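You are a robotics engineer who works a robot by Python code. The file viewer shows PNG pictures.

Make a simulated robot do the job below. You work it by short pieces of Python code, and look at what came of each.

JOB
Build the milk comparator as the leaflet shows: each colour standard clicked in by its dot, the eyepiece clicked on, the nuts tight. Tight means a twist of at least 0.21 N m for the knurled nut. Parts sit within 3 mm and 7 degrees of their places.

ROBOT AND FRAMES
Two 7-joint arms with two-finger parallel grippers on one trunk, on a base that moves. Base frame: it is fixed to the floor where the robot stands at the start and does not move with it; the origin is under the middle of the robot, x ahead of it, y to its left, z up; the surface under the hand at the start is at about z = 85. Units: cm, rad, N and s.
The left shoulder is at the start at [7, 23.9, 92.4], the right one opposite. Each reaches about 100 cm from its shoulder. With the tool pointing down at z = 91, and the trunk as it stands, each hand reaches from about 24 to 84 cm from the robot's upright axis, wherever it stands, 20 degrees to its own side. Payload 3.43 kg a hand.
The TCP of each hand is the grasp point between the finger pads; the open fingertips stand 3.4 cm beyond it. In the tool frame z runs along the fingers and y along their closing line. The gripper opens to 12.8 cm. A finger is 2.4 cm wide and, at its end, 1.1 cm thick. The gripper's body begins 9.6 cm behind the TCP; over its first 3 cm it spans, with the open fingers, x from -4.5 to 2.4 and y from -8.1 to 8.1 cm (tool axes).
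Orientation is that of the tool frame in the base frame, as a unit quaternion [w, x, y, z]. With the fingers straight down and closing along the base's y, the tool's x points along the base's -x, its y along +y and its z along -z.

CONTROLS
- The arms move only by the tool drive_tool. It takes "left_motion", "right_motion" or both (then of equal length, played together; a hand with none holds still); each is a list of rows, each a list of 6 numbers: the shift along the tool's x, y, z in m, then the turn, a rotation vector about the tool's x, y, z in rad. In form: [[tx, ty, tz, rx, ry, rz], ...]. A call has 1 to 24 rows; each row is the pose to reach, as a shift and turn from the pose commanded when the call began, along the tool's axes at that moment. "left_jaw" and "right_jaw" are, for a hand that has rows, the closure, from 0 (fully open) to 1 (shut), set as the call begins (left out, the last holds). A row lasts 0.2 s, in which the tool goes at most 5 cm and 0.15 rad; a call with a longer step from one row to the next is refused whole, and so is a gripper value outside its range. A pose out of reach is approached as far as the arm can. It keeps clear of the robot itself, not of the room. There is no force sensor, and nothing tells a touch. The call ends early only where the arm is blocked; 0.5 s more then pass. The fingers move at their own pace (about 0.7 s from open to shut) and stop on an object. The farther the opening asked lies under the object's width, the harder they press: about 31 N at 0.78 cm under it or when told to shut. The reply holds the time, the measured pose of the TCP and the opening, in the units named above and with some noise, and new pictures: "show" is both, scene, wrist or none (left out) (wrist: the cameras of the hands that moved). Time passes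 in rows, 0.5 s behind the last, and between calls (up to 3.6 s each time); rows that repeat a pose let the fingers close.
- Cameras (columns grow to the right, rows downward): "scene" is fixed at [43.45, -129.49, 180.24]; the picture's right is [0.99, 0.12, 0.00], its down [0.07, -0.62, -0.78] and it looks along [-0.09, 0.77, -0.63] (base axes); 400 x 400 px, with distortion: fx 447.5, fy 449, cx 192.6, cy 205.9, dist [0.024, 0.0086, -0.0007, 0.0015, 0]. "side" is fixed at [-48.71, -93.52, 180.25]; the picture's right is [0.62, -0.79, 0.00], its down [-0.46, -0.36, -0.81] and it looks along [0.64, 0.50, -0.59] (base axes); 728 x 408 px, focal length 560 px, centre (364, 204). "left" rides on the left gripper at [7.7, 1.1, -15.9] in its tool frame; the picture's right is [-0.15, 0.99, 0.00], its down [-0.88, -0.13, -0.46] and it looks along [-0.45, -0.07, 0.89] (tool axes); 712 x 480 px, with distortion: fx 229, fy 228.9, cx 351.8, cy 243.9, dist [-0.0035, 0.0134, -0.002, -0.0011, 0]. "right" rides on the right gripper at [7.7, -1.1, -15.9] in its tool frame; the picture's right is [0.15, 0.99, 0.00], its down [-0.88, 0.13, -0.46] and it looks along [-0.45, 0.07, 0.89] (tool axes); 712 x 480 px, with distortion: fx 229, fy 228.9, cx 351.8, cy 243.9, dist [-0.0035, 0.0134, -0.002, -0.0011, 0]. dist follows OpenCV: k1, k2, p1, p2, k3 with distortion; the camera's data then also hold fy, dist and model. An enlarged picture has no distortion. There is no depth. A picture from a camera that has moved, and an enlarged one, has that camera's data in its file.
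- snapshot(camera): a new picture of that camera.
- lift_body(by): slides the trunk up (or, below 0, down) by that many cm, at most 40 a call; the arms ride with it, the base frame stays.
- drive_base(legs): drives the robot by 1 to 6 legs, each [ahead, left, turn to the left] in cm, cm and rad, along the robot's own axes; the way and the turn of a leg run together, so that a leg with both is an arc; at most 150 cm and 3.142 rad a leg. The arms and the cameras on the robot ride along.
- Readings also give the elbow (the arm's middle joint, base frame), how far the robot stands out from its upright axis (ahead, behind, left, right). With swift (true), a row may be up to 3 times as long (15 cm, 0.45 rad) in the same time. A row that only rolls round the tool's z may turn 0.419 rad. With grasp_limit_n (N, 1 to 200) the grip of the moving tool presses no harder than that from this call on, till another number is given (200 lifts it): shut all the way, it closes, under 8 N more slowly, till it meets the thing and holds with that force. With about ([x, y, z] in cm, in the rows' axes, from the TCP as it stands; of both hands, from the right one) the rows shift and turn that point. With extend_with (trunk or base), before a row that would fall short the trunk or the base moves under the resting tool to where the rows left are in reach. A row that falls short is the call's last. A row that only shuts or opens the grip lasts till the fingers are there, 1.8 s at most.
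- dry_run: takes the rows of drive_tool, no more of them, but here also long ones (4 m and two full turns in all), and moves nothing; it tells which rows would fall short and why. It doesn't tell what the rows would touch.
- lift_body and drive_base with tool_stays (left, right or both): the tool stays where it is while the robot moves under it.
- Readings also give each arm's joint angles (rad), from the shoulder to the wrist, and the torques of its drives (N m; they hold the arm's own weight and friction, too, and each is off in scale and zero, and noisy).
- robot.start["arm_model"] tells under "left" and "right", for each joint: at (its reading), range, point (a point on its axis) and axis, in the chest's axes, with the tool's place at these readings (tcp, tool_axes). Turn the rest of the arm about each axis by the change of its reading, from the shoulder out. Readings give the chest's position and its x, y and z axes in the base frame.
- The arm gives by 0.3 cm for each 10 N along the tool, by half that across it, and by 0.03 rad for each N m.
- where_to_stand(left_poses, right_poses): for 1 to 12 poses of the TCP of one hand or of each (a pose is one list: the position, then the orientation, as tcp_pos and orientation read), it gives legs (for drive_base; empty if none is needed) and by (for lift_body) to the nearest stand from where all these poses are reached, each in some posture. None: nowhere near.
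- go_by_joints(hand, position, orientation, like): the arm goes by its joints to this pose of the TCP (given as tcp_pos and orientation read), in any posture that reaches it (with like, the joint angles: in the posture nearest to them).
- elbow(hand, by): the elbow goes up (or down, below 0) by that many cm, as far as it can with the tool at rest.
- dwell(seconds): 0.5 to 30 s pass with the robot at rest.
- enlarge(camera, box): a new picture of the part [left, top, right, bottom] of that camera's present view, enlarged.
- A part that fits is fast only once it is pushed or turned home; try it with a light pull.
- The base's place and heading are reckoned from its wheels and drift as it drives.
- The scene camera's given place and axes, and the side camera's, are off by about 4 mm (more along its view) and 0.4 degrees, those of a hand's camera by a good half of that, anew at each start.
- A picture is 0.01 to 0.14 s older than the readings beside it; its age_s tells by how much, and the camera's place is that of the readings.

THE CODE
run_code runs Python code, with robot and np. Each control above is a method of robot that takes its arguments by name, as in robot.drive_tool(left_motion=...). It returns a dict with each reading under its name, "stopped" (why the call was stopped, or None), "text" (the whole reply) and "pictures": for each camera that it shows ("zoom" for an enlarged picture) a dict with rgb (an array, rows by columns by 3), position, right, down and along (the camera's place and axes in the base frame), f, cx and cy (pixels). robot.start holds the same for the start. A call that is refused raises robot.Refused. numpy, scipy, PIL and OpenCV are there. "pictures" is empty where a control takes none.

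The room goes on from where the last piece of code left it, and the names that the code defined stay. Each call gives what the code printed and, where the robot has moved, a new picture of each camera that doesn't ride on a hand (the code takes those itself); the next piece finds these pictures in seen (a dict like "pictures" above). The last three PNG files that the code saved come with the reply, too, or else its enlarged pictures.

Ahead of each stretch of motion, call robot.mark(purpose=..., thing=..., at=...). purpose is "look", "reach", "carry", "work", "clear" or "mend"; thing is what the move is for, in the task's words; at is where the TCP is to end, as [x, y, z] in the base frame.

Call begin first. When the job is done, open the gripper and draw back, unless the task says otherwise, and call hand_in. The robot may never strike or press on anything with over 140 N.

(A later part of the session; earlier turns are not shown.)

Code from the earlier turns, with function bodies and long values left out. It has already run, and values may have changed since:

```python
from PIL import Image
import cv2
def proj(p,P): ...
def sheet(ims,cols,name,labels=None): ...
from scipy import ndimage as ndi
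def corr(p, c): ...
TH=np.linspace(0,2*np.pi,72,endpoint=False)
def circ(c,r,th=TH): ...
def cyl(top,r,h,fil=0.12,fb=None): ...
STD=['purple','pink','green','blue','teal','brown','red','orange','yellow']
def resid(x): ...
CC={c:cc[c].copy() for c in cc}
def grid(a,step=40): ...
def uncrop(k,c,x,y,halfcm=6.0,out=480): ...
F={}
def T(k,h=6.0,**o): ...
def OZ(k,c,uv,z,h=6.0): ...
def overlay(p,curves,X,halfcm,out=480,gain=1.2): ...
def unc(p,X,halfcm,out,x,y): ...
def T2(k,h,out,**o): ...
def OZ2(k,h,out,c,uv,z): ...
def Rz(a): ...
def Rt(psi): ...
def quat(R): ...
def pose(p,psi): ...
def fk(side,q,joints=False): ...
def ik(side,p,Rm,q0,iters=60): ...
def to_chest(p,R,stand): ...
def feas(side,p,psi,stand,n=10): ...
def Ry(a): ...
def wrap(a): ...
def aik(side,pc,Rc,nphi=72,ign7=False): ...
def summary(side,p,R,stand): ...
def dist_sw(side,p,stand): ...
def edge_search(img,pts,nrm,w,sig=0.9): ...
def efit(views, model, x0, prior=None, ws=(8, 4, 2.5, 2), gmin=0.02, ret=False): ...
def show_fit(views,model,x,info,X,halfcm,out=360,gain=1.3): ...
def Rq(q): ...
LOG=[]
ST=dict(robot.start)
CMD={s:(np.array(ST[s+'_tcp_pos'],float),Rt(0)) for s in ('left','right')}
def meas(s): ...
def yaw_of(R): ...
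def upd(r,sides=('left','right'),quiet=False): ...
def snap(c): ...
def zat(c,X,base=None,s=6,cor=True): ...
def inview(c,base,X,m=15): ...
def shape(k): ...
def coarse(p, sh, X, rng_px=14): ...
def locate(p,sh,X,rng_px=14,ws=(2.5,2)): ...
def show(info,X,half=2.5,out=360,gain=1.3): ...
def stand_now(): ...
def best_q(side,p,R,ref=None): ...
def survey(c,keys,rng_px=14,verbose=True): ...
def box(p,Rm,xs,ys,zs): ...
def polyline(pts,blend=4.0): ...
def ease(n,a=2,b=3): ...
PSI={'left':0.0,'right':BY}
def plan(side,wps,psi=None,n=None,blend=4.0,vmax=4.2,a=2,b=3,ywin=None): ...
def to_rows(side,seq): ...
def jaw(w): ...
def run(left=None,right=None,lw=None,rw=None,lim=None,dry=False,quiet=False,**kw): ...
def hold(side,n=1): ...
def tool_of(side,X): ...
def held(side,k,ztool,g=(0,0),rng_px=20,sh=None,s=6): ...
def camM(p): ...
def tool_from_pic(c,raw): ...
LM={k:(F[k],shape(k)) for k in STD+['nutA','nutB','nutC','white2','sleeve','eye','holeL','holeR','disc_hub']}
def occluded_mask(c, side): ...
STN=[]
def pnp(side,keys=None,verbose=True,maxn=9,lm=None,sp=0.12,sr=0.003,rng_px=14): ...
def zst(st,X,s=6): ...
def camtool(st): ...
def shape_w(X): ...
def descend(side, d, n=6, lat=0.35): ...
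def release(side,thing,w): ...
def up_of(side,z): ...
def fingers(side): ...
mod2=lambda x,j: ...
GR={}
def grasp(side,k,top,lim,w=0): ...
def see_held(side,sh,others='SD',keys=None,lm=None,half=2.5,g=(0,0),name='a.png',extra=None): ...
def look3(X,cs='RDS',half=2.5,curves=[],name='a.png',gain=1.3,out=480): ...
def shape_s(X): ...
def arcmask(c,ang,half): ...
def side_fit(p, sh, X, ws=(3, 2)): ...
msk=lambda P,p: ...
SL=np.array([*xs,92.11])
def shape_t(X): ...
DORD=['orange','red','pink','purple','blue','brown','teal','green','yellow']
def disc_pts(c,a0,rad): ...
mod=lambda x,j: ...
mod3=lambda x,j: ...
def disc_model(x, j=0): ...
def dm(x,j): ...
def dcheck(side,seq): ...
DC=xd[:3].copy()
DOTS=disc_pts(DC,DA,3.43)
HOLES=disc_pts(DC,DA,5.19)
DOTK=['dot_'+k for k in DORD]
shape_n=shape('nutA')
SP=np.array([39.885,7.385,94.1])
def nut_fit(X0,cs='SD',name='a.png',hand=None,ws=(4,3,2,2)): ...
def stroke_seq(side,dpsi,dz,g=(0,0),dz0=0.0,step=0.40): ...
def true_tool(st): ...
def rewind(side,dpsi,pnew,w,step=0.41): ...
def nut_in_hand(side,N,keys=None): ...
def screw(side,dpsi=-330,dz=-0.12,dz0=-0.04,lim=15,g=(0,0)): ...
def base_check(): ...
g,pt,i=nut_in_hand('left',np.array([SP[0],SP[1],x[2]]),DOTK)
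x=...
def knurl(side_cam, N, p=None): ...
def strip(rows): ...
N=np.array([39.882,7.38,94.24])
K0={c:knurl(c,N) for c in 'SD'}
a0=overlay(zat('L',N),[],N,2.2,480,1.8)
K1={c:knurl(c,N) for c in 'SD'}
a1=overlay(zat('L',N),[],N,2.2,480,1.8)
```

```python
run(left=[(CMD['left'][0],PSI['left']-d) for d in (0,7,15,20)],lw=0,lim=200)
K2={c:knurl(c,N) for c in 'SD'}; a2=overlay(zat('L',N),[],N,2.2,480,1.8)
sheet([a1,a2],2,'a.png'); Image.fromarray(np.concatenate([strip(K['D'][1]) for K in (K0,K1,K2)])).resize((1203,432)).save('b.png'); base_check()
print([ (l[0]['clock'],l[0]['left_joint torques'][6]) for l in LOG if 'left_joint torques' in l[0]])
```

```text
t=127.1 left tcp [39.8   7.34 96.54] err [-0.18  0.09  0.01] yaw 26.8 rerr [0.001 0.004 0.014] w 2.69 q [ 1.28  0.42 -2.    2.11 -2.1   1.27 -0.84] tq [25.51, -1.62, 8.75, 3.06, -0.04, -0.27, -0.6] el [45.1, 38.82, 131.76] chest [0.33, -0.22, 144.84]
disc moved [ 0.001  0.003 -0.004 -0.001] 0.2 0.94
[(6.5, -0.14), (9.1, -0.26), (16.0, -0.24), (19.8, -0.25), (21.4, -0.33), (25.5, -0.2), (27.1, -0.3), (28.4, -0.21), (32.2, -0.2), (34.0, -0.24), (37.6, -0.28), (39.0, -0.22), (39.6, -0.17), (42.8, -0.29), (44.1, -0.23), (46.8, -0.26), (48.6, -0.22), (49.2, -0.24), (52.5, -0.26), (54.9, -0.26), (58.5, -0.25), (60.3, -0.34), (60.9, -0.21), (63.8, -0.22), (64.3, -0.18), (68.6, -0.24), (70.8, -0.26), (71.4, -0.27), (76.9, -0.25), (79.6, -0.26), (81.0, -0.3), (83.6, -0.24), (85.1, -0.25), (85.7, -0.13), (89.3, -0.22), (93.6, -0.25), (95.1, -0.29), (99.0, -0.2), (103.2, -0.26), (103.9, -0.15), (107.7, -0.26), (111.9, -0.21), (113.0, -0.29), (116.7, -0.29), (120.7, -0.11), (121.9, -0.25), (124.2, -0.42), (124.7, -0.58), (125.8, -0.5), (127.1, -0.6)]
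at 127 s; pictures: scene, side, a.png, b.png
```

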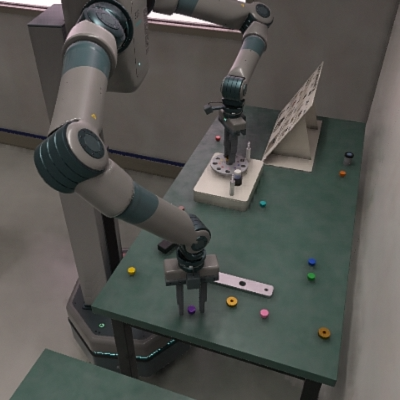

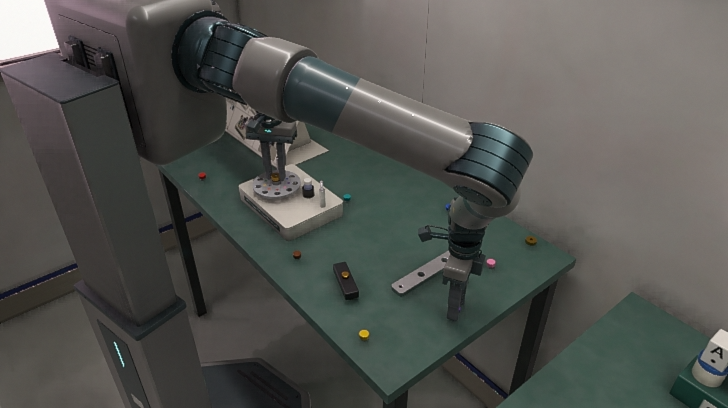

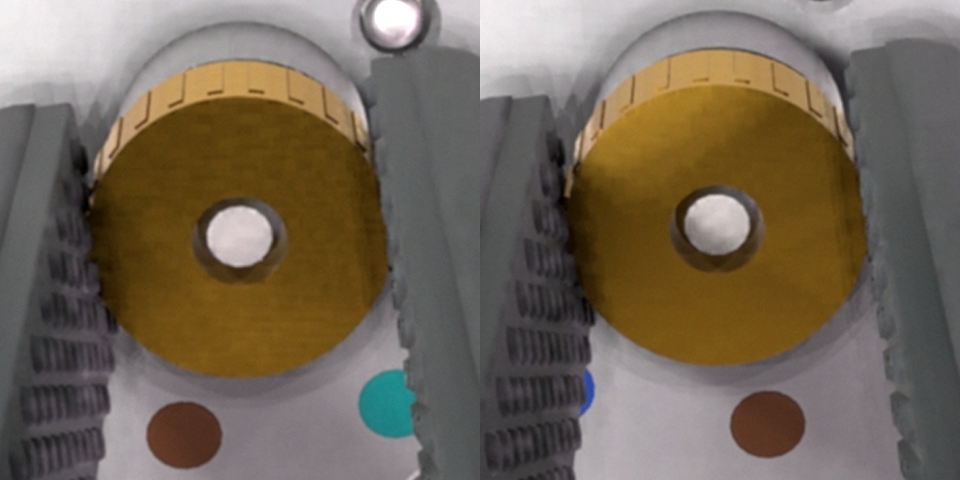

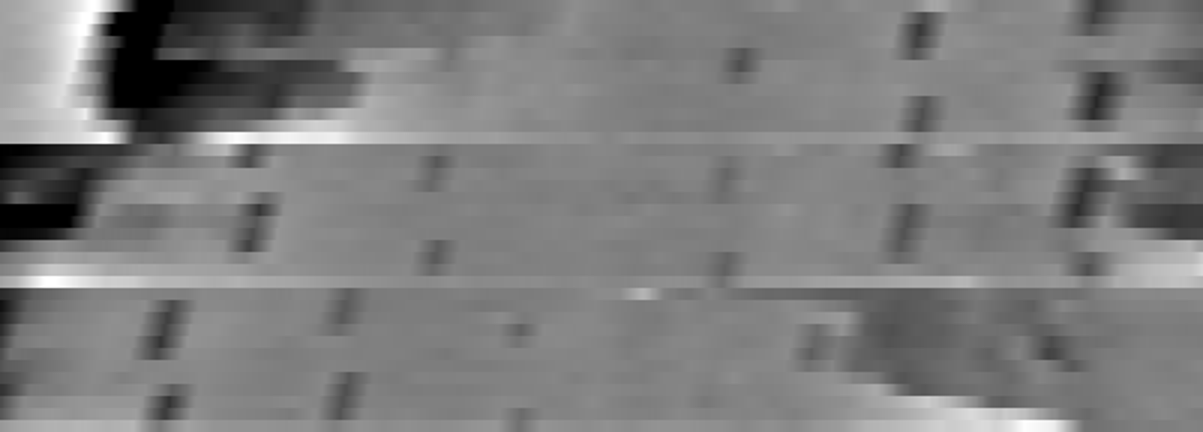

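```python
release('left','knurled nut on the disc',4.0)
LM['nutC']=(N.copy(),shape_n)
def reach_std(side,k,wps,psi,blend=4,off=(0,0,0),ywin=(2,3)):
    gp=np.array([F[k][0],F[k][1],89.3])+off
    robot.mark(purpose='reach',thing=k+' colour standard',at=list(gp))
    s=plan(side,list(wps)+[gp],psi=psi,blend=blend,b=4,ywin=ywin); dcheck(side,s); run(**{side:s}); see_at_grasp(side,k)
def see_at_grasp(side,k,name='a.png'):
    c='L' if side=='left' else 'R'; p=zat(c,F[k]); X,info=locate(p,k,F[k],22,ws=(4,3,2)); print(k,X-F[k],info['med'],info['inl'],'in tool',tool_of(side,X))
    sheet([overlay(p,fingers(side),F[k],3,480,1.4)]+[overlay(zat(o,F[k]),fingers(side),F[k],3,480,1.7) for o in 'SD'],3,name); return p,X
reach_std('left','red',[up_of('left',100),[F['red'][0],F['red'][1],98]],psi=45,blend=[2,4],off=(0.05,-0.08,0))
```

```text
left rows 12 shoulder-wrist 36.5 43.5
t=130.6 left tcp [33.71 34.11 89.41] err [-0.237  0.06   0.11 ] yaw 45.2 rerr [-0.006 -0.     0.003] w 3.99 q [ 1.14  1.07 -2.15  2.15 -2.4   0.97 -0.94] tq [14.64, 5.1, 5.74, 4.27, 0.18, -0.04, -0.19] el [27.05, 60.16, 133.88] chest [0.37, -0.04, 144.88]
red [-0.083 -0.114  0.   ] 0.43 0.72 in tool [-0.017 -0.128  2.569]
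at 131 s; pictures: scene, side, a.png
```

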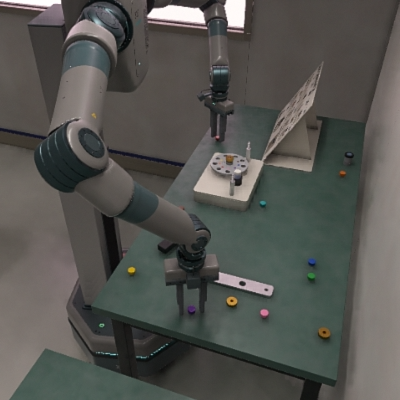

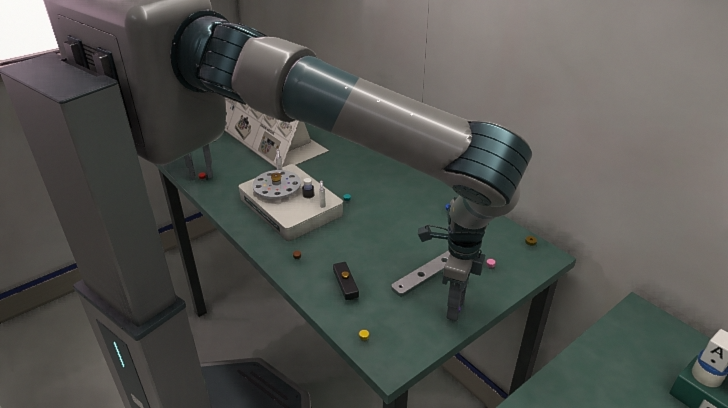

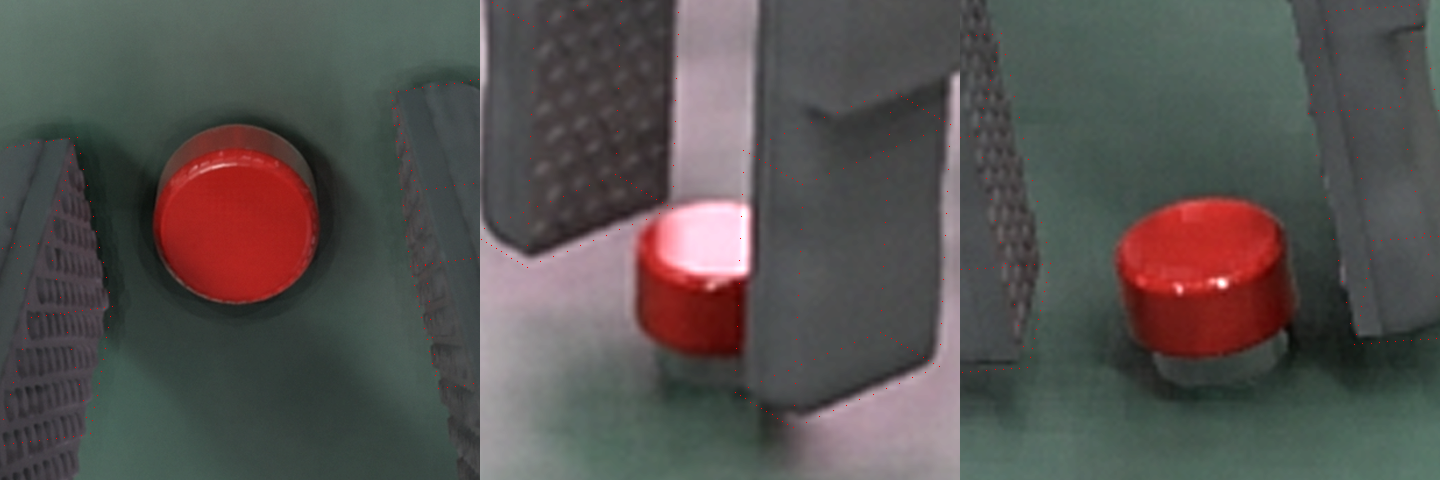

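```python
def shape_c(X): return [('sil',cyl(X,1.02,1.12,.12,.06),None)]
def finger_mask(side):
    # drop outline points that the fingers hide or touch
    p,R=meas(side); w=ST[side+'_gripper_width']/2
    def m(P,pic):
        ok=np.ones(len(P),bool); uv=proj(pic,P); Pt=R.inv().apply(P-p); ct=R.inv().apply(pic['position']-p)
        for t in np.linspace(0,9,61):
            dvec=ct-Pt; Q=Pt+t*dvec/np.linalg.norm(dvec,axis=1,keepdims=True)
            ok&=~((np.abs(Q[:,0])<1.35)&(np.abs(Q[:,1])>w-.12)&(np.abs(Q[:,1])<w+np.where(Q[:,2]<-.6,1.85,1.25))&(Q[:,2]<3.5))
        return ok
    return m
def meas_std(side,X0,name='a.png',others='SD',extra=None,sh=None,keys=None,half=2.5):
    sh=sh or shape_c; st=pnp(side,keys or DOTK+['nutC']+['in_'+k for k in STD if 'in_'+k in LM],maxn=12); fm=finger_mask(side)
    shm=lambda X:[(a,b,fm) for a,b,c in sh(X)]
    pic=zst(st,X0); X,i=locate(pic,shm,X0,22,ws=(4,3,2)); print('hand view',X,i['med'],i['inl'])
    vs=[pic]
    for o in others:
        p=zat(o,X)
        try:
            Xo,io=side_fit(p,shm,X,ws=(3,2,2)); good=io['inl']>0.8 and io['n']>14 and np.linalg.norm(Xo-X)<0.25; print('  ',o,Xo-X,io['n'],io['med'],io['inl'],good)
            if good: vs.append(p)
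        except Exception as e: print('  ',o,'hidden')
    mod=lambda x,j:shm(x); x,info=efit(vs,mod,X,ws=(2.5,2,2),prior=[9,9,.02 if len(vs)==1 else .05]); print('all views',x,info['med'],info['inl'])
    ims=show_fit(vs,mod,x,info,x,half,400)
    if extra: ims+=extra(st)
    sheet(ims,len(ims),name); return x,st
def held_guess(side):
    c='L' if side=='left' else 'R'; p,R=meas(side); p2,_=tool_from_pic(c,snap(c)); return (p+p2)/2+R.apply([0,0,GR[side]['zt']])
def carry_std(side,k,wps,psi,off=(0,0),blend=4,ywin=(2,3),zt=99.8):
    LM.pop(k,None); grasp(side,k,86.83,200); H=HOLES[k]
    robot.mark(purpose='carry',thing=k+' colour standard',at=[H[0],H[1],95.3])
    h=np.array([H[0]+off[0],H[1]+off[1],97.0])
    s=plan(side,list(wps)+[[h[0],h[1],zt],h],psi=psi,blend=(list(blend) if isinstance(blend,list) else [blend]*len(wps))+[2.0],b=4,ywin=ywin); dcheck(side,s); run(**{side:s})
    x,st=meas_std(side,held_guess(side),extra=lambda st:[overlay(zst(st,H),[circ(H,.88),circ(DOTS[k],.396)],H,2.5,400)]); print('hole',H,'shift',H[:2]-x[:2]); return x
x=carry_std('left','red',[up_of('left',99.8)],45,off=(.15,-.08))
```

```text
t=131.2 left tcp [33.69 34.14 89.45] err [-0.257  0.09   0.15 ] yaw 45.2 rerr [-0.006 -0.     0.003] w 1.92 q [ 1.15  1.07 -2.15  2.15 -2.39  0.97 -0.94] tq [15.89, 4.98, 6.27, 4.11, 0.22, -0.06, -0.29] el [27.06, 60.39, 133.83] chest [0.36, -0.04, 144.88]
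grip red top at tool z 2.5 [89.41 89.2  89.45 89.25] w 1.92
left rows 13 shoulder-wrist 34.9 43.2
t=134.3 left tcp [36.27  3.67 97.18] err [-0.249  0.186  0.18 ] yaw 45.2 rerr [-0.004  0.     0.003] w 1.92 q [ 1.19  0.35 -1.93  2.15 -2.15  1.39 -0.43] tq [22.68, -0.5, 8.45, 3.56, 0.16, -0.2, -0.31] el [44.99, 35.36, 128.56] chest [0.26, -0.27, 144.84]
pnp [0. 0. 0.] [0. 0. 0.] sd [0.12 0.12 0.12] {}
hand view [36.349  3.585 94.612] 0.37 0.84
   S [0.086 0.034 0.03 ] 27 0.15 0.96 True
   D [0.012 0.033 0.041] 32 0.17 0.94 True
all views [36.327  3.568 94.685] 0.36 0.78
hole [36.369  3.564 91.633] shift [ 0.042 -0.004]
at 134 s; pictures: scene, side, a.png
```

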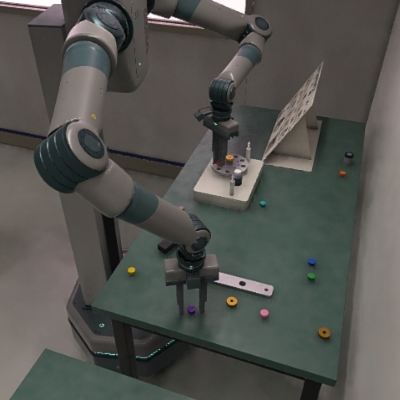

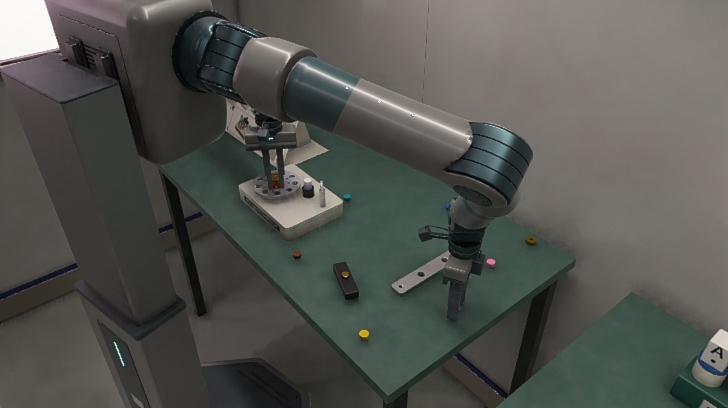

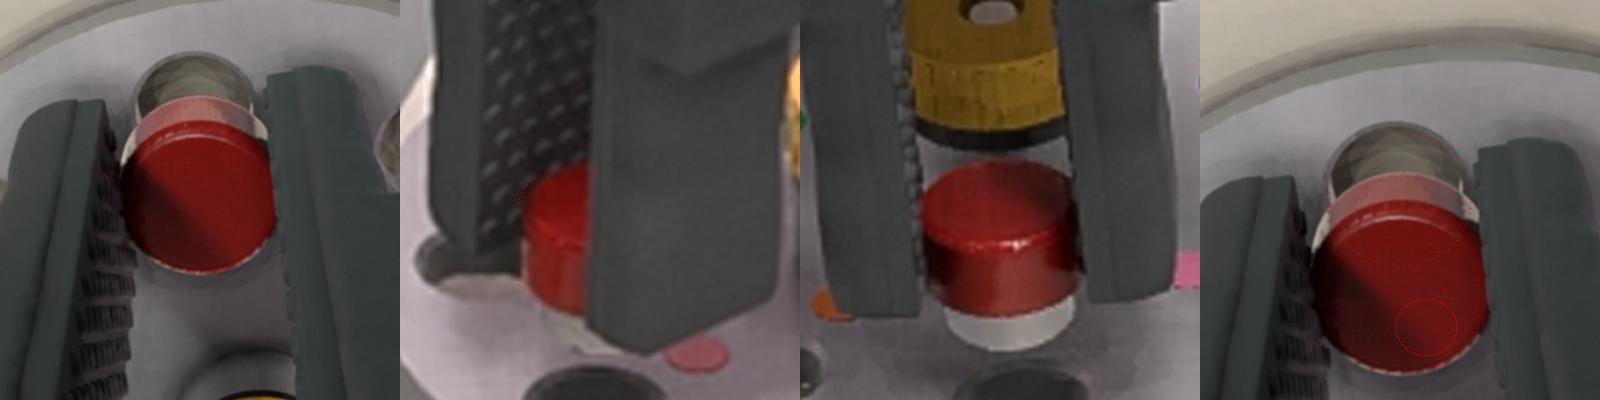

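```python
st=STN[-1]; H=HOLES['red']; pw=zst(st,H,3); 
pk=zst(st,HOLES['orange'])
mod=lambda x,j:[('circ',circ([x[0],x[1],91.63],x[2]),arcmask(HOLES['orange'],200,110))]
ims=[overlay(pw,[],H,7,720,1.3),overlay(pk,[circ(HOLES['orange']+[-.09,-.09,0],.93)],HOLES['orange'],1.8,720,1.5)]
sheet(ims,2,'a.png')
```

```text
at 134 s; pictures: a.png
```

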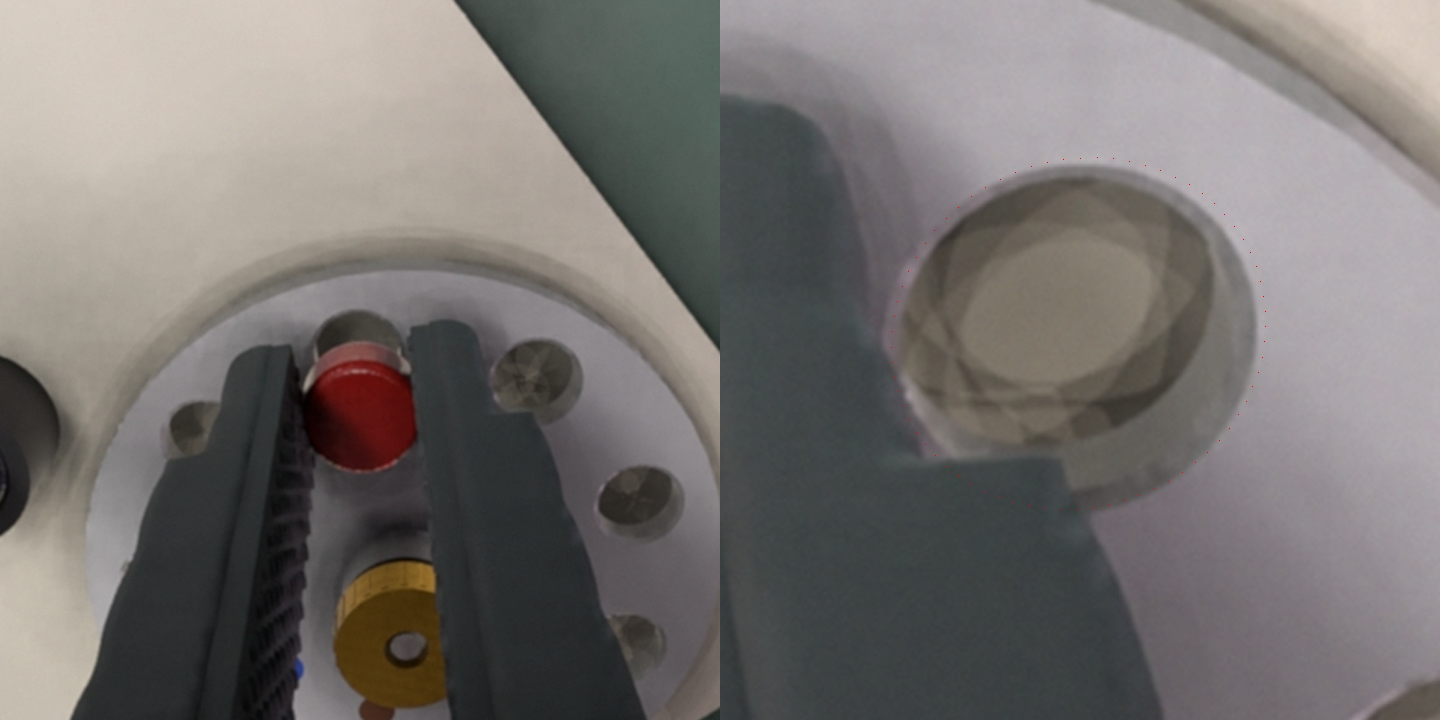

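```python
INS=[]
def solids(extra=()):
    S=[(N[:2],1.45,91.6,94.26),(F['postL_top'][:2],.82,89,95),(F['postL_top'][:2],.42,95,97.6),(SL[:2],1.2,89,94.6),(SL[:2],1.72,89,92.1),(F['postR_top'][:2],.82,89,95),(F['postR_top'][:2],.42,95,97.6)]
    return S+[(HOLES[k][:2],1.05,91.6,92.77) for k in INS]+list(extra)
def vis_mask(side,sol,margin=.1,tool=None):
    p,R=tool or meas(side); w=ST[side+'_gripper_width']/2; ts=np.concatenate([np.arange(.15,4,.15),np.arange(4,18,.4)])
    def m(P,pic):
        d=pic['position']-P; d/=np.linalg.norm(d,axis=1,keepdims=True); Q=P[:,None]+ts[None,:,None]*d[:,None]
        T=(Q-p)@R.as_matrix(); ax,ay,z=np.abs(T[...,0]),np.abs(T[...,1]),T[...,2]
        hid=((ax<1.2+margin+.05)&(ay>w-margin-.05)&(ay<w+margin+np.where(z<-.6,1.8,1.15))&(z<3.45)&(z>-10)).any(1)
        hid|=((T[...,0]>-4.6)&(T[...,0]<2.7)&(ay<8.3)&(z<-7)&(z>-14)).any(1)
        for c,r,z0,z1 in sol:
            inside=(np.linalg.norm(P[:,:2]-c,axis=1)<r+.02)&(P[:,2]>z0+.1)&(P[:,2]<z1+.05)   # the solid's own outline
            hid|=((np.linalg.norm(Q[...,:2]-c,axis=2)<r+margin)&(Q[...,2]>z0)&(Q[...,2]<z1+margin)).any(1)&~inside
        return ~hid
    return m
def disc_feats(m,off=np.zeros(3)):
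    f=[('circ',circ(DC+off,6.8,np.linspace(0,2*np.pi,144,endpoint=False)),m),('circ',circ(N+off,1.4),m),('circ',circ(N+off,.42,TH[::2]),m)]
    for k in DORD:
        f.append(('circ',circ(DOTS[k]+off,.396,TH[::3]),m))
        f.append(('sil',cyl(HOLES[k]+off+[0,0,1.12],1.02,1.12,.12,.06),m) if k in INS else ('circ',circ(HOLES[k]+off,.905,TH[::2]),m))
    return f
def cam_on(side,feats,Xc,s=3,rng_px=10,prior=(.15,.15,.15,.003,.003,.003)):
    # correction of the hand camera's pose from fixed features around Xc
    c='L' if side=='left' else 'R'; raw=snap(c); base=corr(raw,CC[c]); pw=zat(c,Xc,base,s)
    Xs=coarse(pw,lambda X:feats,np.array(Xc,float),rng_px); d0=np.concatenate([-camM(pw).T@(Xs-Xc),np.zeros(3)])
    d,info=efit([lambda d:corr(pw,d)],lambda d,j:feats,d0,prior=prior,ws=(2.5,2,1.5)); print('cam',d[:3],d[3:]*1000,info['n'],info['med'],info['inl'])
    cam=corr(base,d); st=dict(c=c,side=side,raw={a:b for a,b in raw.items() if a!='rgb'},cam={a:b for a,b in cam.items() if a!='rgb'},d=d,base=base,meas=meas(side),cmd=CMD[side],t=ST['clock'],n=9,pw=corr(pw,d),feats=feats)
    STN.append(st); return st
def feat_view(st,X,half,out=480): return show_fit([st['pw']],lambda x,j:st['feats'],None,None,X,half,out)[0]
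def meas_std(side,X0,name='a.png',others='SD',H=None,sh=None,half=2.5,hgt=1.85,rad=1.05):
    sh=sh or shape_c; m=vis_mask(side,solids([(X0[:2],rad+.1,X0[2]-hgt,X0[2])]))
    st=cam_on(side,disc_feats(m),(DC+H)/2); fm=vis_mask(side,solids(),.0)
    shm=lambda X:[(a,b,fm) for a,b,c in sh(X)]
    X0=X0+(st['cam']['position']-st['base']['position'])*[1,1,.5]
    pic=zst(st,X0); X,i=locate(pic,shm,X0,22,ws=(4,3,2)); print('hand view',X,i['n'],i['med'],i['inl'])
    vs=[pic]
    for o in others:
        p=zat(o,X)
        try:
            Xo,io=side_fit(p,shm,X,ws=(3,2,2)); good=io['inl']>0.85 and io['n']>14 and np.linalg.norm(Xo-X)<0.2; print('  ',o,Xo-X,io['n'],io['med'],io['inl'],good)
            if good: vs.append(p)
        except Exception as e: print('  ',o,'hidden')
    mod=lambda x,j:shm(x); x,info=efit(vs,mod,X,ws=(2.5,2,2),prior=[9,9,.02 if len(vs)==1 else .05]); print('all views',x,info['med'],info['inl'])
    ims=[feat_view(st,(DC+H)/2,7,400)]+show_fit(vs,mod,x,info,x,half,400)
    sheet(ims,len(ims),name); return x,st
x,st=meas_std('left',held_guess('left'),H=H); print('shift',H[:2]-x[:2])
```

```text
cam [0.075 0.08  0.015] [ 0.287 -0.793 -1.678] 114 0.24 0.96
hand view [36.378  3.67  94.623] 48 0.25 0.85
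   S [ 0.046 -0.004 -0.012] 29 0.16 0.97 True
   D [ 0.014 -0.017  0.001] 43 0.23 1.0 True
all views [36.391  3.667 94.611] 0.33 0.89
shift [-0.022 -0.103]
at 134 s; pictures: a.png
```

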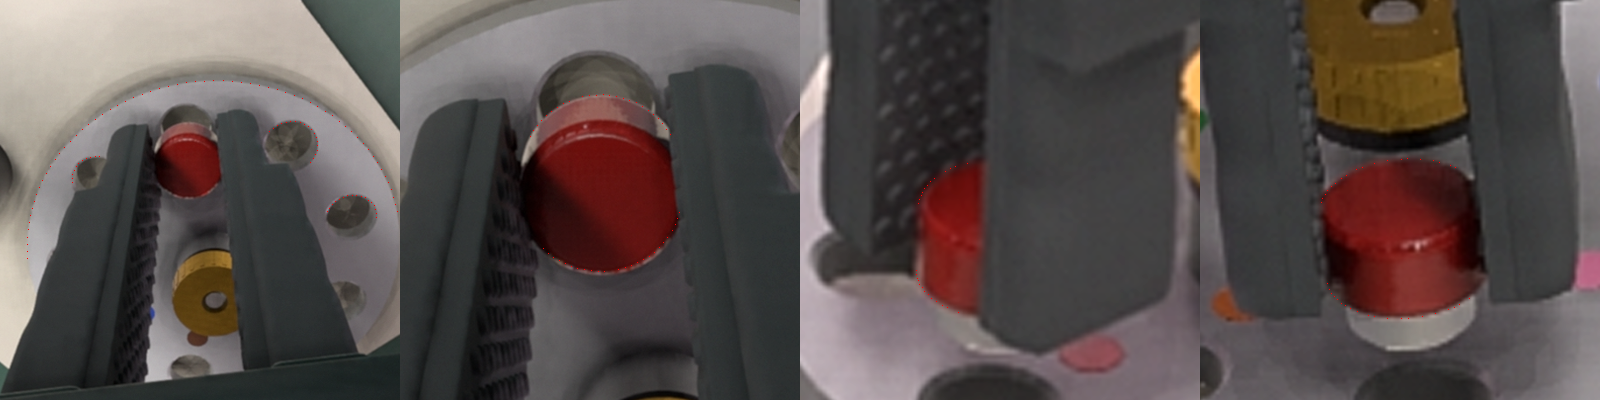

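```python
ZSEAT=92.75
def press_std(side,k,x,press=0.55,H=None,zseat=None,thing=None):
    H=HOLES[k] if H is None else H; zseat=zseat or ZSEAT
    p0=CMD[side][0]; d=np.array([H[0]-x[0],H[1]-x[1],0]); dz=zseat-x[2]
    robot.mark(purpose='work',thing=thing or k+' colour standard',at=[float(v) for v in p0+d+[0,0,dz]])
    zs=[dz*.25,dz*.5,dz+.6,dz+.3,dz,dz-press*.55,dz-press]
    run(**{side:[(p0+d*min(1,.7+.3*i)+[0,0,z],PSI[side]) for i,z in enumerate(zs)]}); return p0+d+[0,0,dz]
def std_height(side,k,z0=None,name='a.png',cs='SD',fingers_there=True):
    H=HOLES[k]; X0=np.array([H[0],H[1],z0 or ZSEAT]); fm=vis_mask(side,solids(),0); ims=[]; zs=[]
    for c in cs:
        p=zat(c,X0); mod=lambda x,j:[('sil',cyl([H[0],H[1],x[0]],1.02,1.12,.12,.06),fm)]
        try:
            x,i=efit([p],mod,[X0[2]],ws=(4,3,2)); print('  ',c,'top',x.round(3),i['n'],i['med'],i['inl']); ims+=show_fit([p],mod,x,i,X0,2.5,400,1.5)
            if i['inl']>.8 and i['n']>10: zs.append(x[0])
        except Exception as e: ims.append(overlay(p,[],X0,2.5,400))
    ims.append(overlay(zat('L' if side=='left' else 'R',X0),[],X0,2.5,400,1.4)); sheet(ims,len(ims),name); return zs
pseat=press_std('left','red',x); std_height('left','red')
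```

```text
t=136.0 left tcp [36.44  3.47 95.32] err [-0.057  0.089  0.731] yaw 45.0 rerr [-0.001  0.002  0.   ] w 1.91 q [ 1.17  0.34 -1.96  2.11 -2.17  1.36 -0.44] tq [19.58, -0.8, 5.41, 0.7, -0.52, -0.38, -0.35] el [44.64, 35.24, 127.7] chest [0.27, -0.25, 144.86]
   S top [92.714] 23 0.68 0.74
   D top [92.723] 37 0.29 1.0
at 136 s; pictures: scene, side, a.png
```

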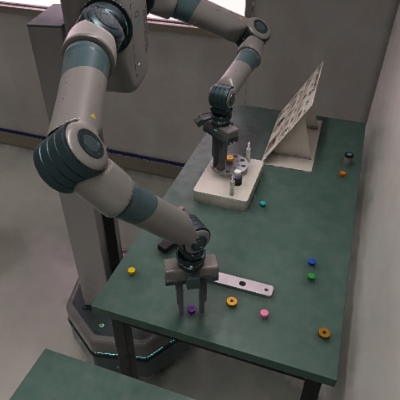

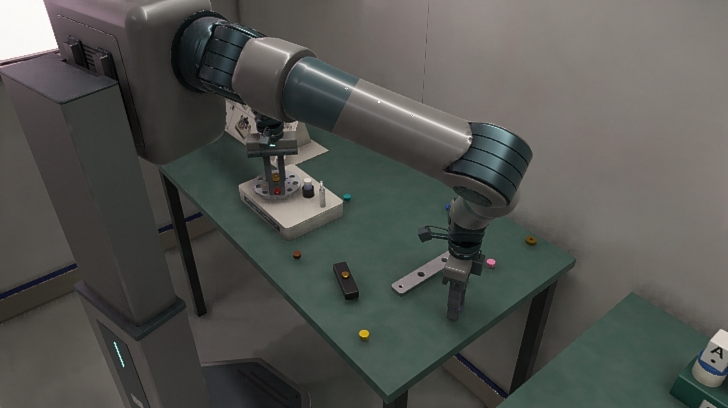

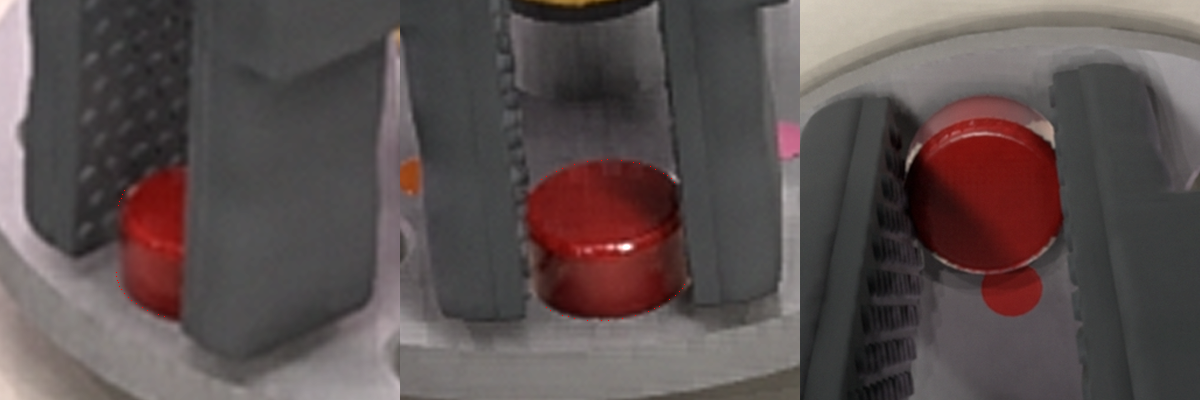

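```python
run(left=[(pseat,PSI['left'])],quiet=True)
def light_pull(side,lim=4,dz=0.5):
    p0=CMD[side][0]; run(**{side:[(p0+[0,0,z],PSI[side]) for z in (0,dz*.3,dz*.65,dz)],side[0]+'w':0},lim=lim)
light_pull('left'); std_height('left','red')
```

```text
t=137.8 left tcp [36.44  3.4  95.83] err [-0.057  0.019  0.191] yaw 45.0 rerr [-0.    -0.004  0.   ] w 2.01 q [ 1.18  0.34 -1.95  2.13 -2.17  1.37 -0.43] tq [23.25, -1.77, 8.41, 3.38, 0.28, 0.01, -0.27] el [45.07, 35.15, 128.0] chest [0.41, -0.34, 144.76]
   S top [92.798] 20 0.47 0.75
   D top [92.831] 49 1.14 0.49
at 138 s; pictures: scene, side, a.png
```

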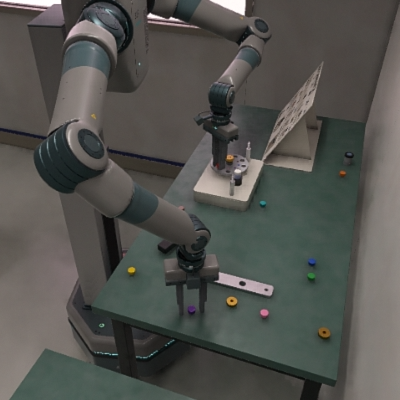

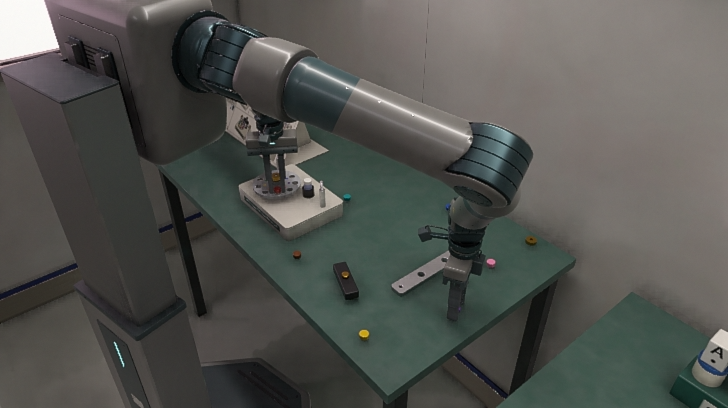

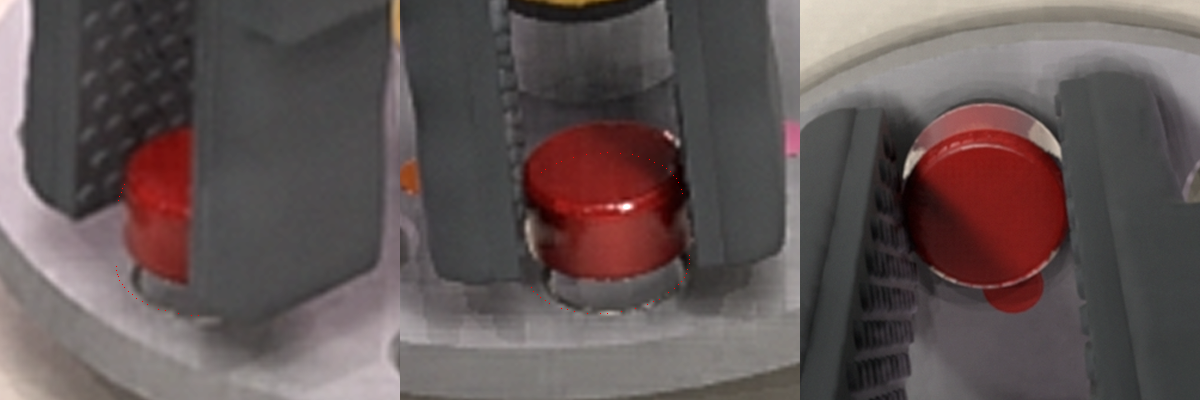

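```python
def force_est(side,tq,tq0,q):
    P_,Rc,pts,axs=fk(side,np.array(q),True); tip=P_+3*Rc[:,2]
    J=np.cross(axs,(tip-pts)/100)  # torque per newton
    w=1/np.array([.7,.7,.4,.4,.12,.1,.06]); dt=np.array(tq)-np.array(tq0)
    Fv=np.linalg.lstsq(J*w[:,None],-dt*w,rcond=None)[0]; return Fv
for l in LOG[-5:]: print(l[0]['clock'],l[0]['left_joint torques'],l[0]['left_tcp_pos'],l[1]['left'][0],l[0]['left_gripper_width'])
t0=(np.array(LOG[-4][0]['left_joint torques'])+np.array(LOG[-1][0]['left_joint torques']))/2
for i in (-3,-2): print(force_est('left',LOG[i][0]['left_joint torques'],t0,ST['left_joint angles']))
Xr=np.array([*HOLES['red'][:2],93.3]); vs=[zat(c,Xr) for c in 'SD']; fm=vis_mask('left',solids(),0)
mod=lambda x,j:[('sil',cyl(x[:3],1.02,x[3],.12,.06),fm)]
x,i=efit(vs,mod,[*Xr,1.1],ws=(3,2,2)); print(x,i['med'],i['inl']); sheet(show_fit(vs,mod,x,i,Xr-[0,0,.6],2,600,1.8),2,'a.png')
```

```text
131.2 [15.89, 4.98, 6.27, 4.11, 0.22, -0.06, -0.29] [33.69, 34.14, 89.45] [33.947 34.05  89.3  ] 1.92
134.3 [22.68, -0.5, 8.45, 3.56, 0.16, -0.2, -0.31] [36.27, 3.67, 97.18] [36.519  3.484 97.   ] 1.92
136.0 [19.58, -0.8, 5.41, 0.7, -0.52, -0.38, -0.35] [36.44, 3.47, 95.32] [36.497  3.381 94.589] 1.91
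136.6 [23.2, -0.64, 7.49, 3.57, 0.0, 0.15, -0.23] [36.52, 3.36, 95.21] [36.497  3.381 95.139] 1.91
137.8 [23.25, -1.77, 8.41, 3.38, 0.28, 0.01, -0.27] [36.44, 3.4, 95.83] [36.497  3.381 95.639] 2.01
[-2.093  2.006 14.561]
[-0.686 -0.715  1.237]
[36.444  3.554 93.258  1.084] 0.17 0.97
at 138 s; pictures: a.png
```

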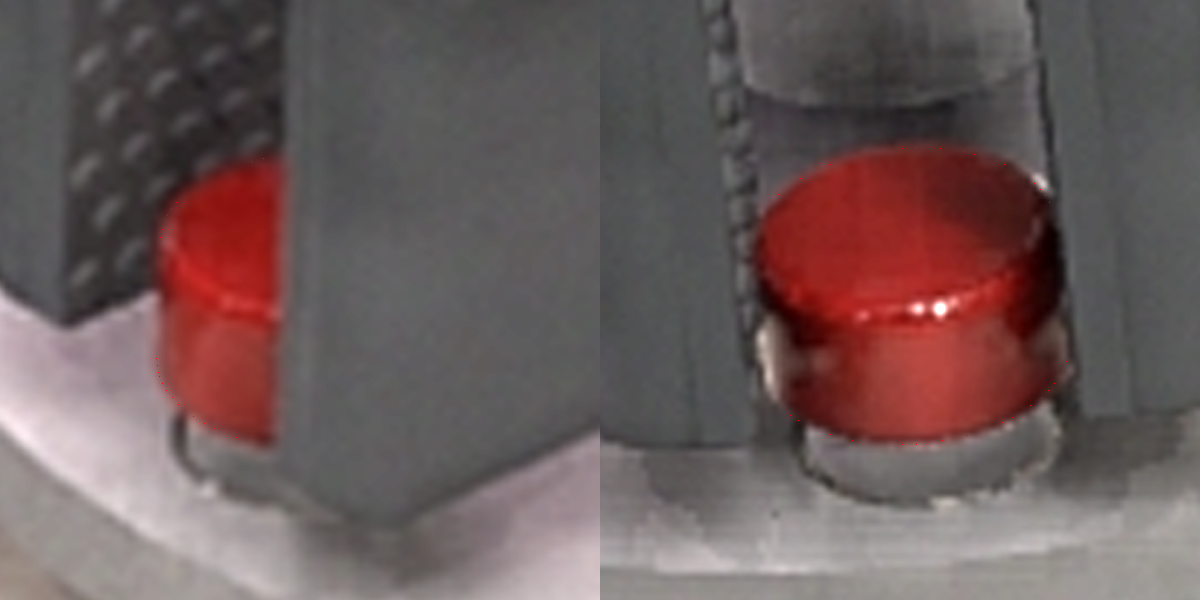

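```python
robot.mark(purpose='mend',thing='red colour standard',at=[float(v) for v in pseat])
run(left=hold('left'),lw=0,lim=200,quiet=True); tq0=np.array(ST['left_joint torques'])
p0=CMD['left'][0]; d=np.array([-.06,0,0])
run(left=[(p0+d+[0,0,z],PSI['left']) for z in (.3,.5,.5,.1,-.3,-.6,-.95,-1.25,-1.5)])
pseat=p0+d+[0,0,-.54]
print('force',force_est('left',ST['left_joint torques'],(tq0+t0)/2,ST['left_joint angles'])); std_height('left','red')
```

```text
t=140.2 left tcp [36.37  3.33 95.08] err [-0.067 -0.051  0.941] yaw 45.0 rerr [ 0.002 -0.004  0.   ] w 1.95 q [ 1.17  0.33 -1.95  2.11 -2.18  1.37 -0.43] tq [15.74, -0.02, 2.61, -0.45, -0.16, -0.42, -0.36] el [44.63, 35.31, 127.46] chest [0.27, -0.21, 144.81]
force [-0.687  1.641 23.247]
   S top [92.699] 21 1.05 0.48
   D top [92.701] 46 0.41 0.85
at 140 s; pictures: scene, side, a.png
```

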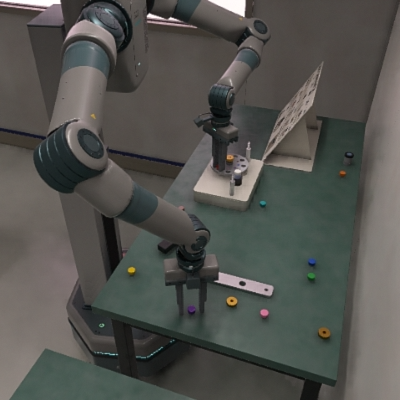

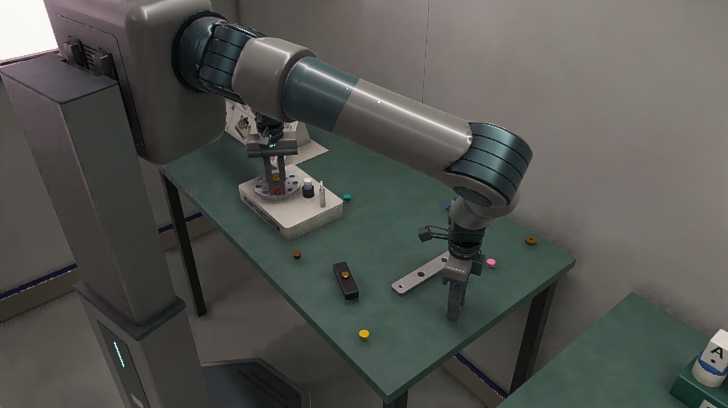

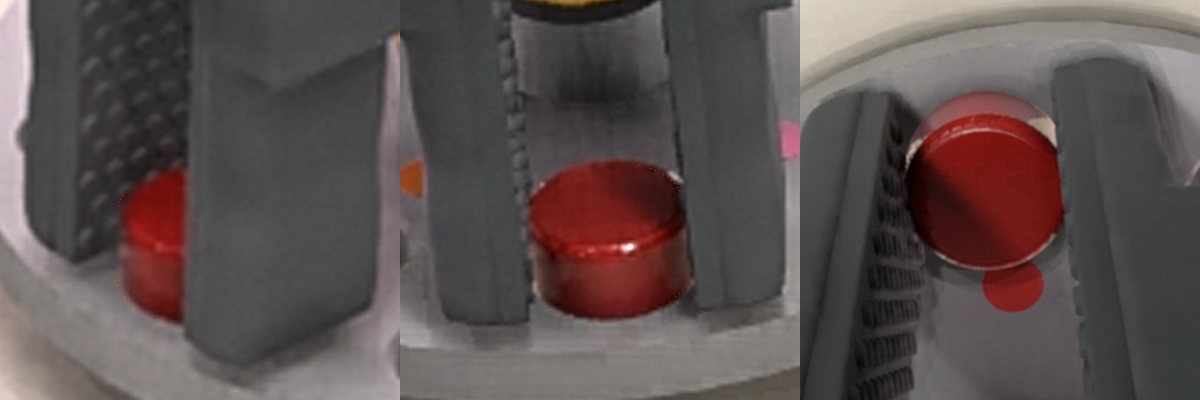

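```python
robot.mark(purpose='work',thing='red colour standard',at=[float(v) for v in pseat+[0,0,.3]])
run(left=[(pseat+[0,0,-.4],PSI['left']),(pseat+[0,0,-.05],PSI['left'])],quiet=True)
run(left=hold('left'),lw=0,lim=3); std_height('left','red',name='b.png',cs='D')
p0=CMD['left'][0]; run(left=[(p0+[0,0,z],PSI['left']) for z in (.15,.35)]); std_height('left','red')
```

```text
t=141.6 left tcp [36.36  3.64 95.13] err [-0.077  0.259  0.081] yaw 45.3 rerr [-0.001  0.002  0.005] w 2.04 q [ 1.17  0.34 -1.95  2.12 -2.18  1.36 -0.44] tq [23.87, -2.3, 8.07, 3.66, 0.36, -0.02, -0.28] el [44.63, 35.09, 127.28] chest [0.38, -0.18, 144.89]
   D top [92.778] 51 0.52 0.84
t=142.7 left tcp [36.28  3.56 95.52] err [-0.157  0.179  0.121] yaw 45.3 rerr [0.002 0.001 0.005] w 2.05 q [ 1.17  0.34 -1.95  2.12 -2.17  1.37 -0.43] tq [22.98, -0.74, 8.14, 4.07, 0.31, -0.16, -0.21] el [44.66, 35.21, 127.83] chest [0.36, -0.18, 144.9]
   S top [93.038] 32 0.43 0.97
   D top [92.821] 42 0.33 0.79
at 143 s; pictures: scene, side, b.png, a.png
```

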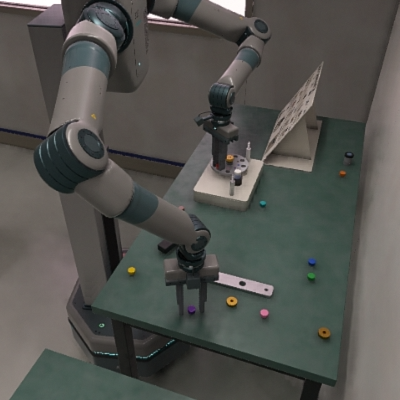

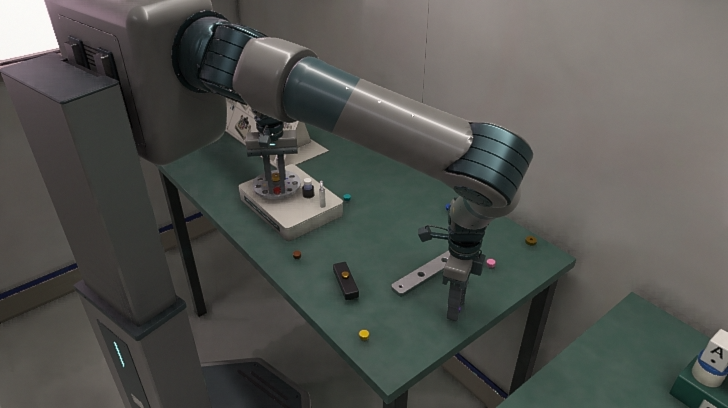

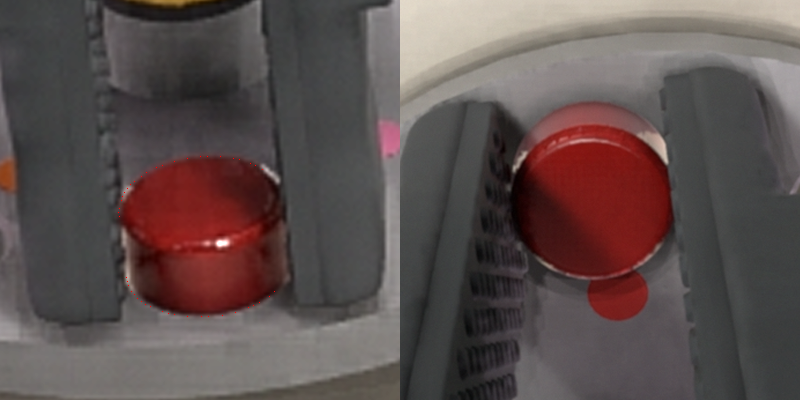

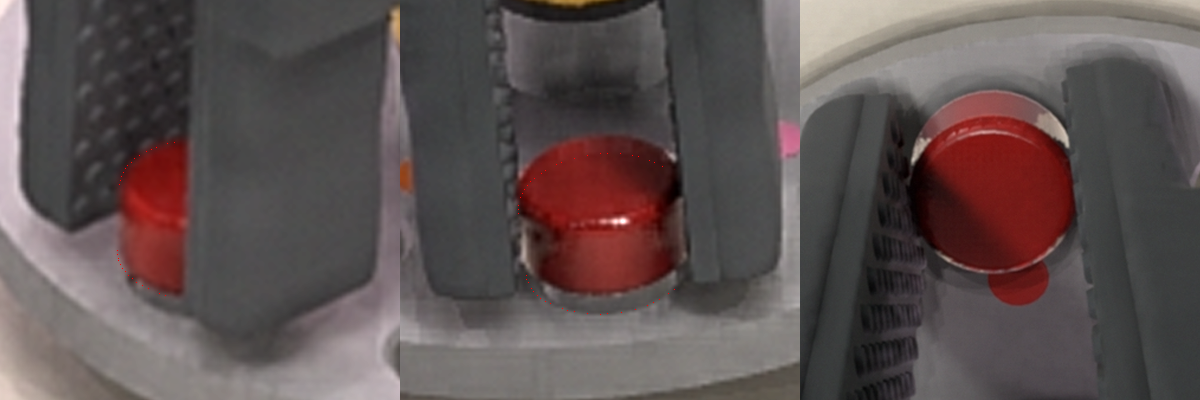

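```python
robot.mark(purpose='mend',thing='red colour standard',at=[float(v) for v in pseat])
run(left=hold('left'),lw=0,lim=200,quiet=True)
p0=CMD['left'][0]; run(left=[(p0+[0,0,z],PSI['left']) for z in (.5,1.2,1.8,2.0)])
x,st=meas_std('left',np.array([*HOLES['red'][:2],95.05]),H=HOLES['red']); print('shift',HOLES['red'][:2]-x[:2])
sheet([overlay(zat(c,x),[],x-[0,0,1.6],2.6,640,1.9) for c in 'SD'],2,'b.png')
```

```text
t=144.6 left tcp [36.36  3.45 97.52] err [-0.077  0.069  0.121] yaw 45.3 rerr [0.002 0.001 0.005] w 1.95 q [ 1.2   0.34 -1.93  2.16 -2.14  1.4  -0.42] tq [23.4, -1.0, 8.14, 3.5, 0.26, -0.06, -0.26] el [45.06, 35.38, 129.0] chest [0.38, -0.18, 144.89]
cam [-0.057  0.037 -0.077] [-0.127 -0.307  1.012] 130 0.27 0.9
hand view [36.411  3.475 95.093] 48 0.53 0.77
   S [ 0.018 -0.01  -0.015] 32 0.26 0.97 True
   D [0.002 0.008 0.009] 40 0.23 0.97 True
all views [36.416  3.473 95.1  ] 0.37 0.94
shift [-0.047  0.091]
at 145 s; pictures: scene, side, a.png, b.png
```

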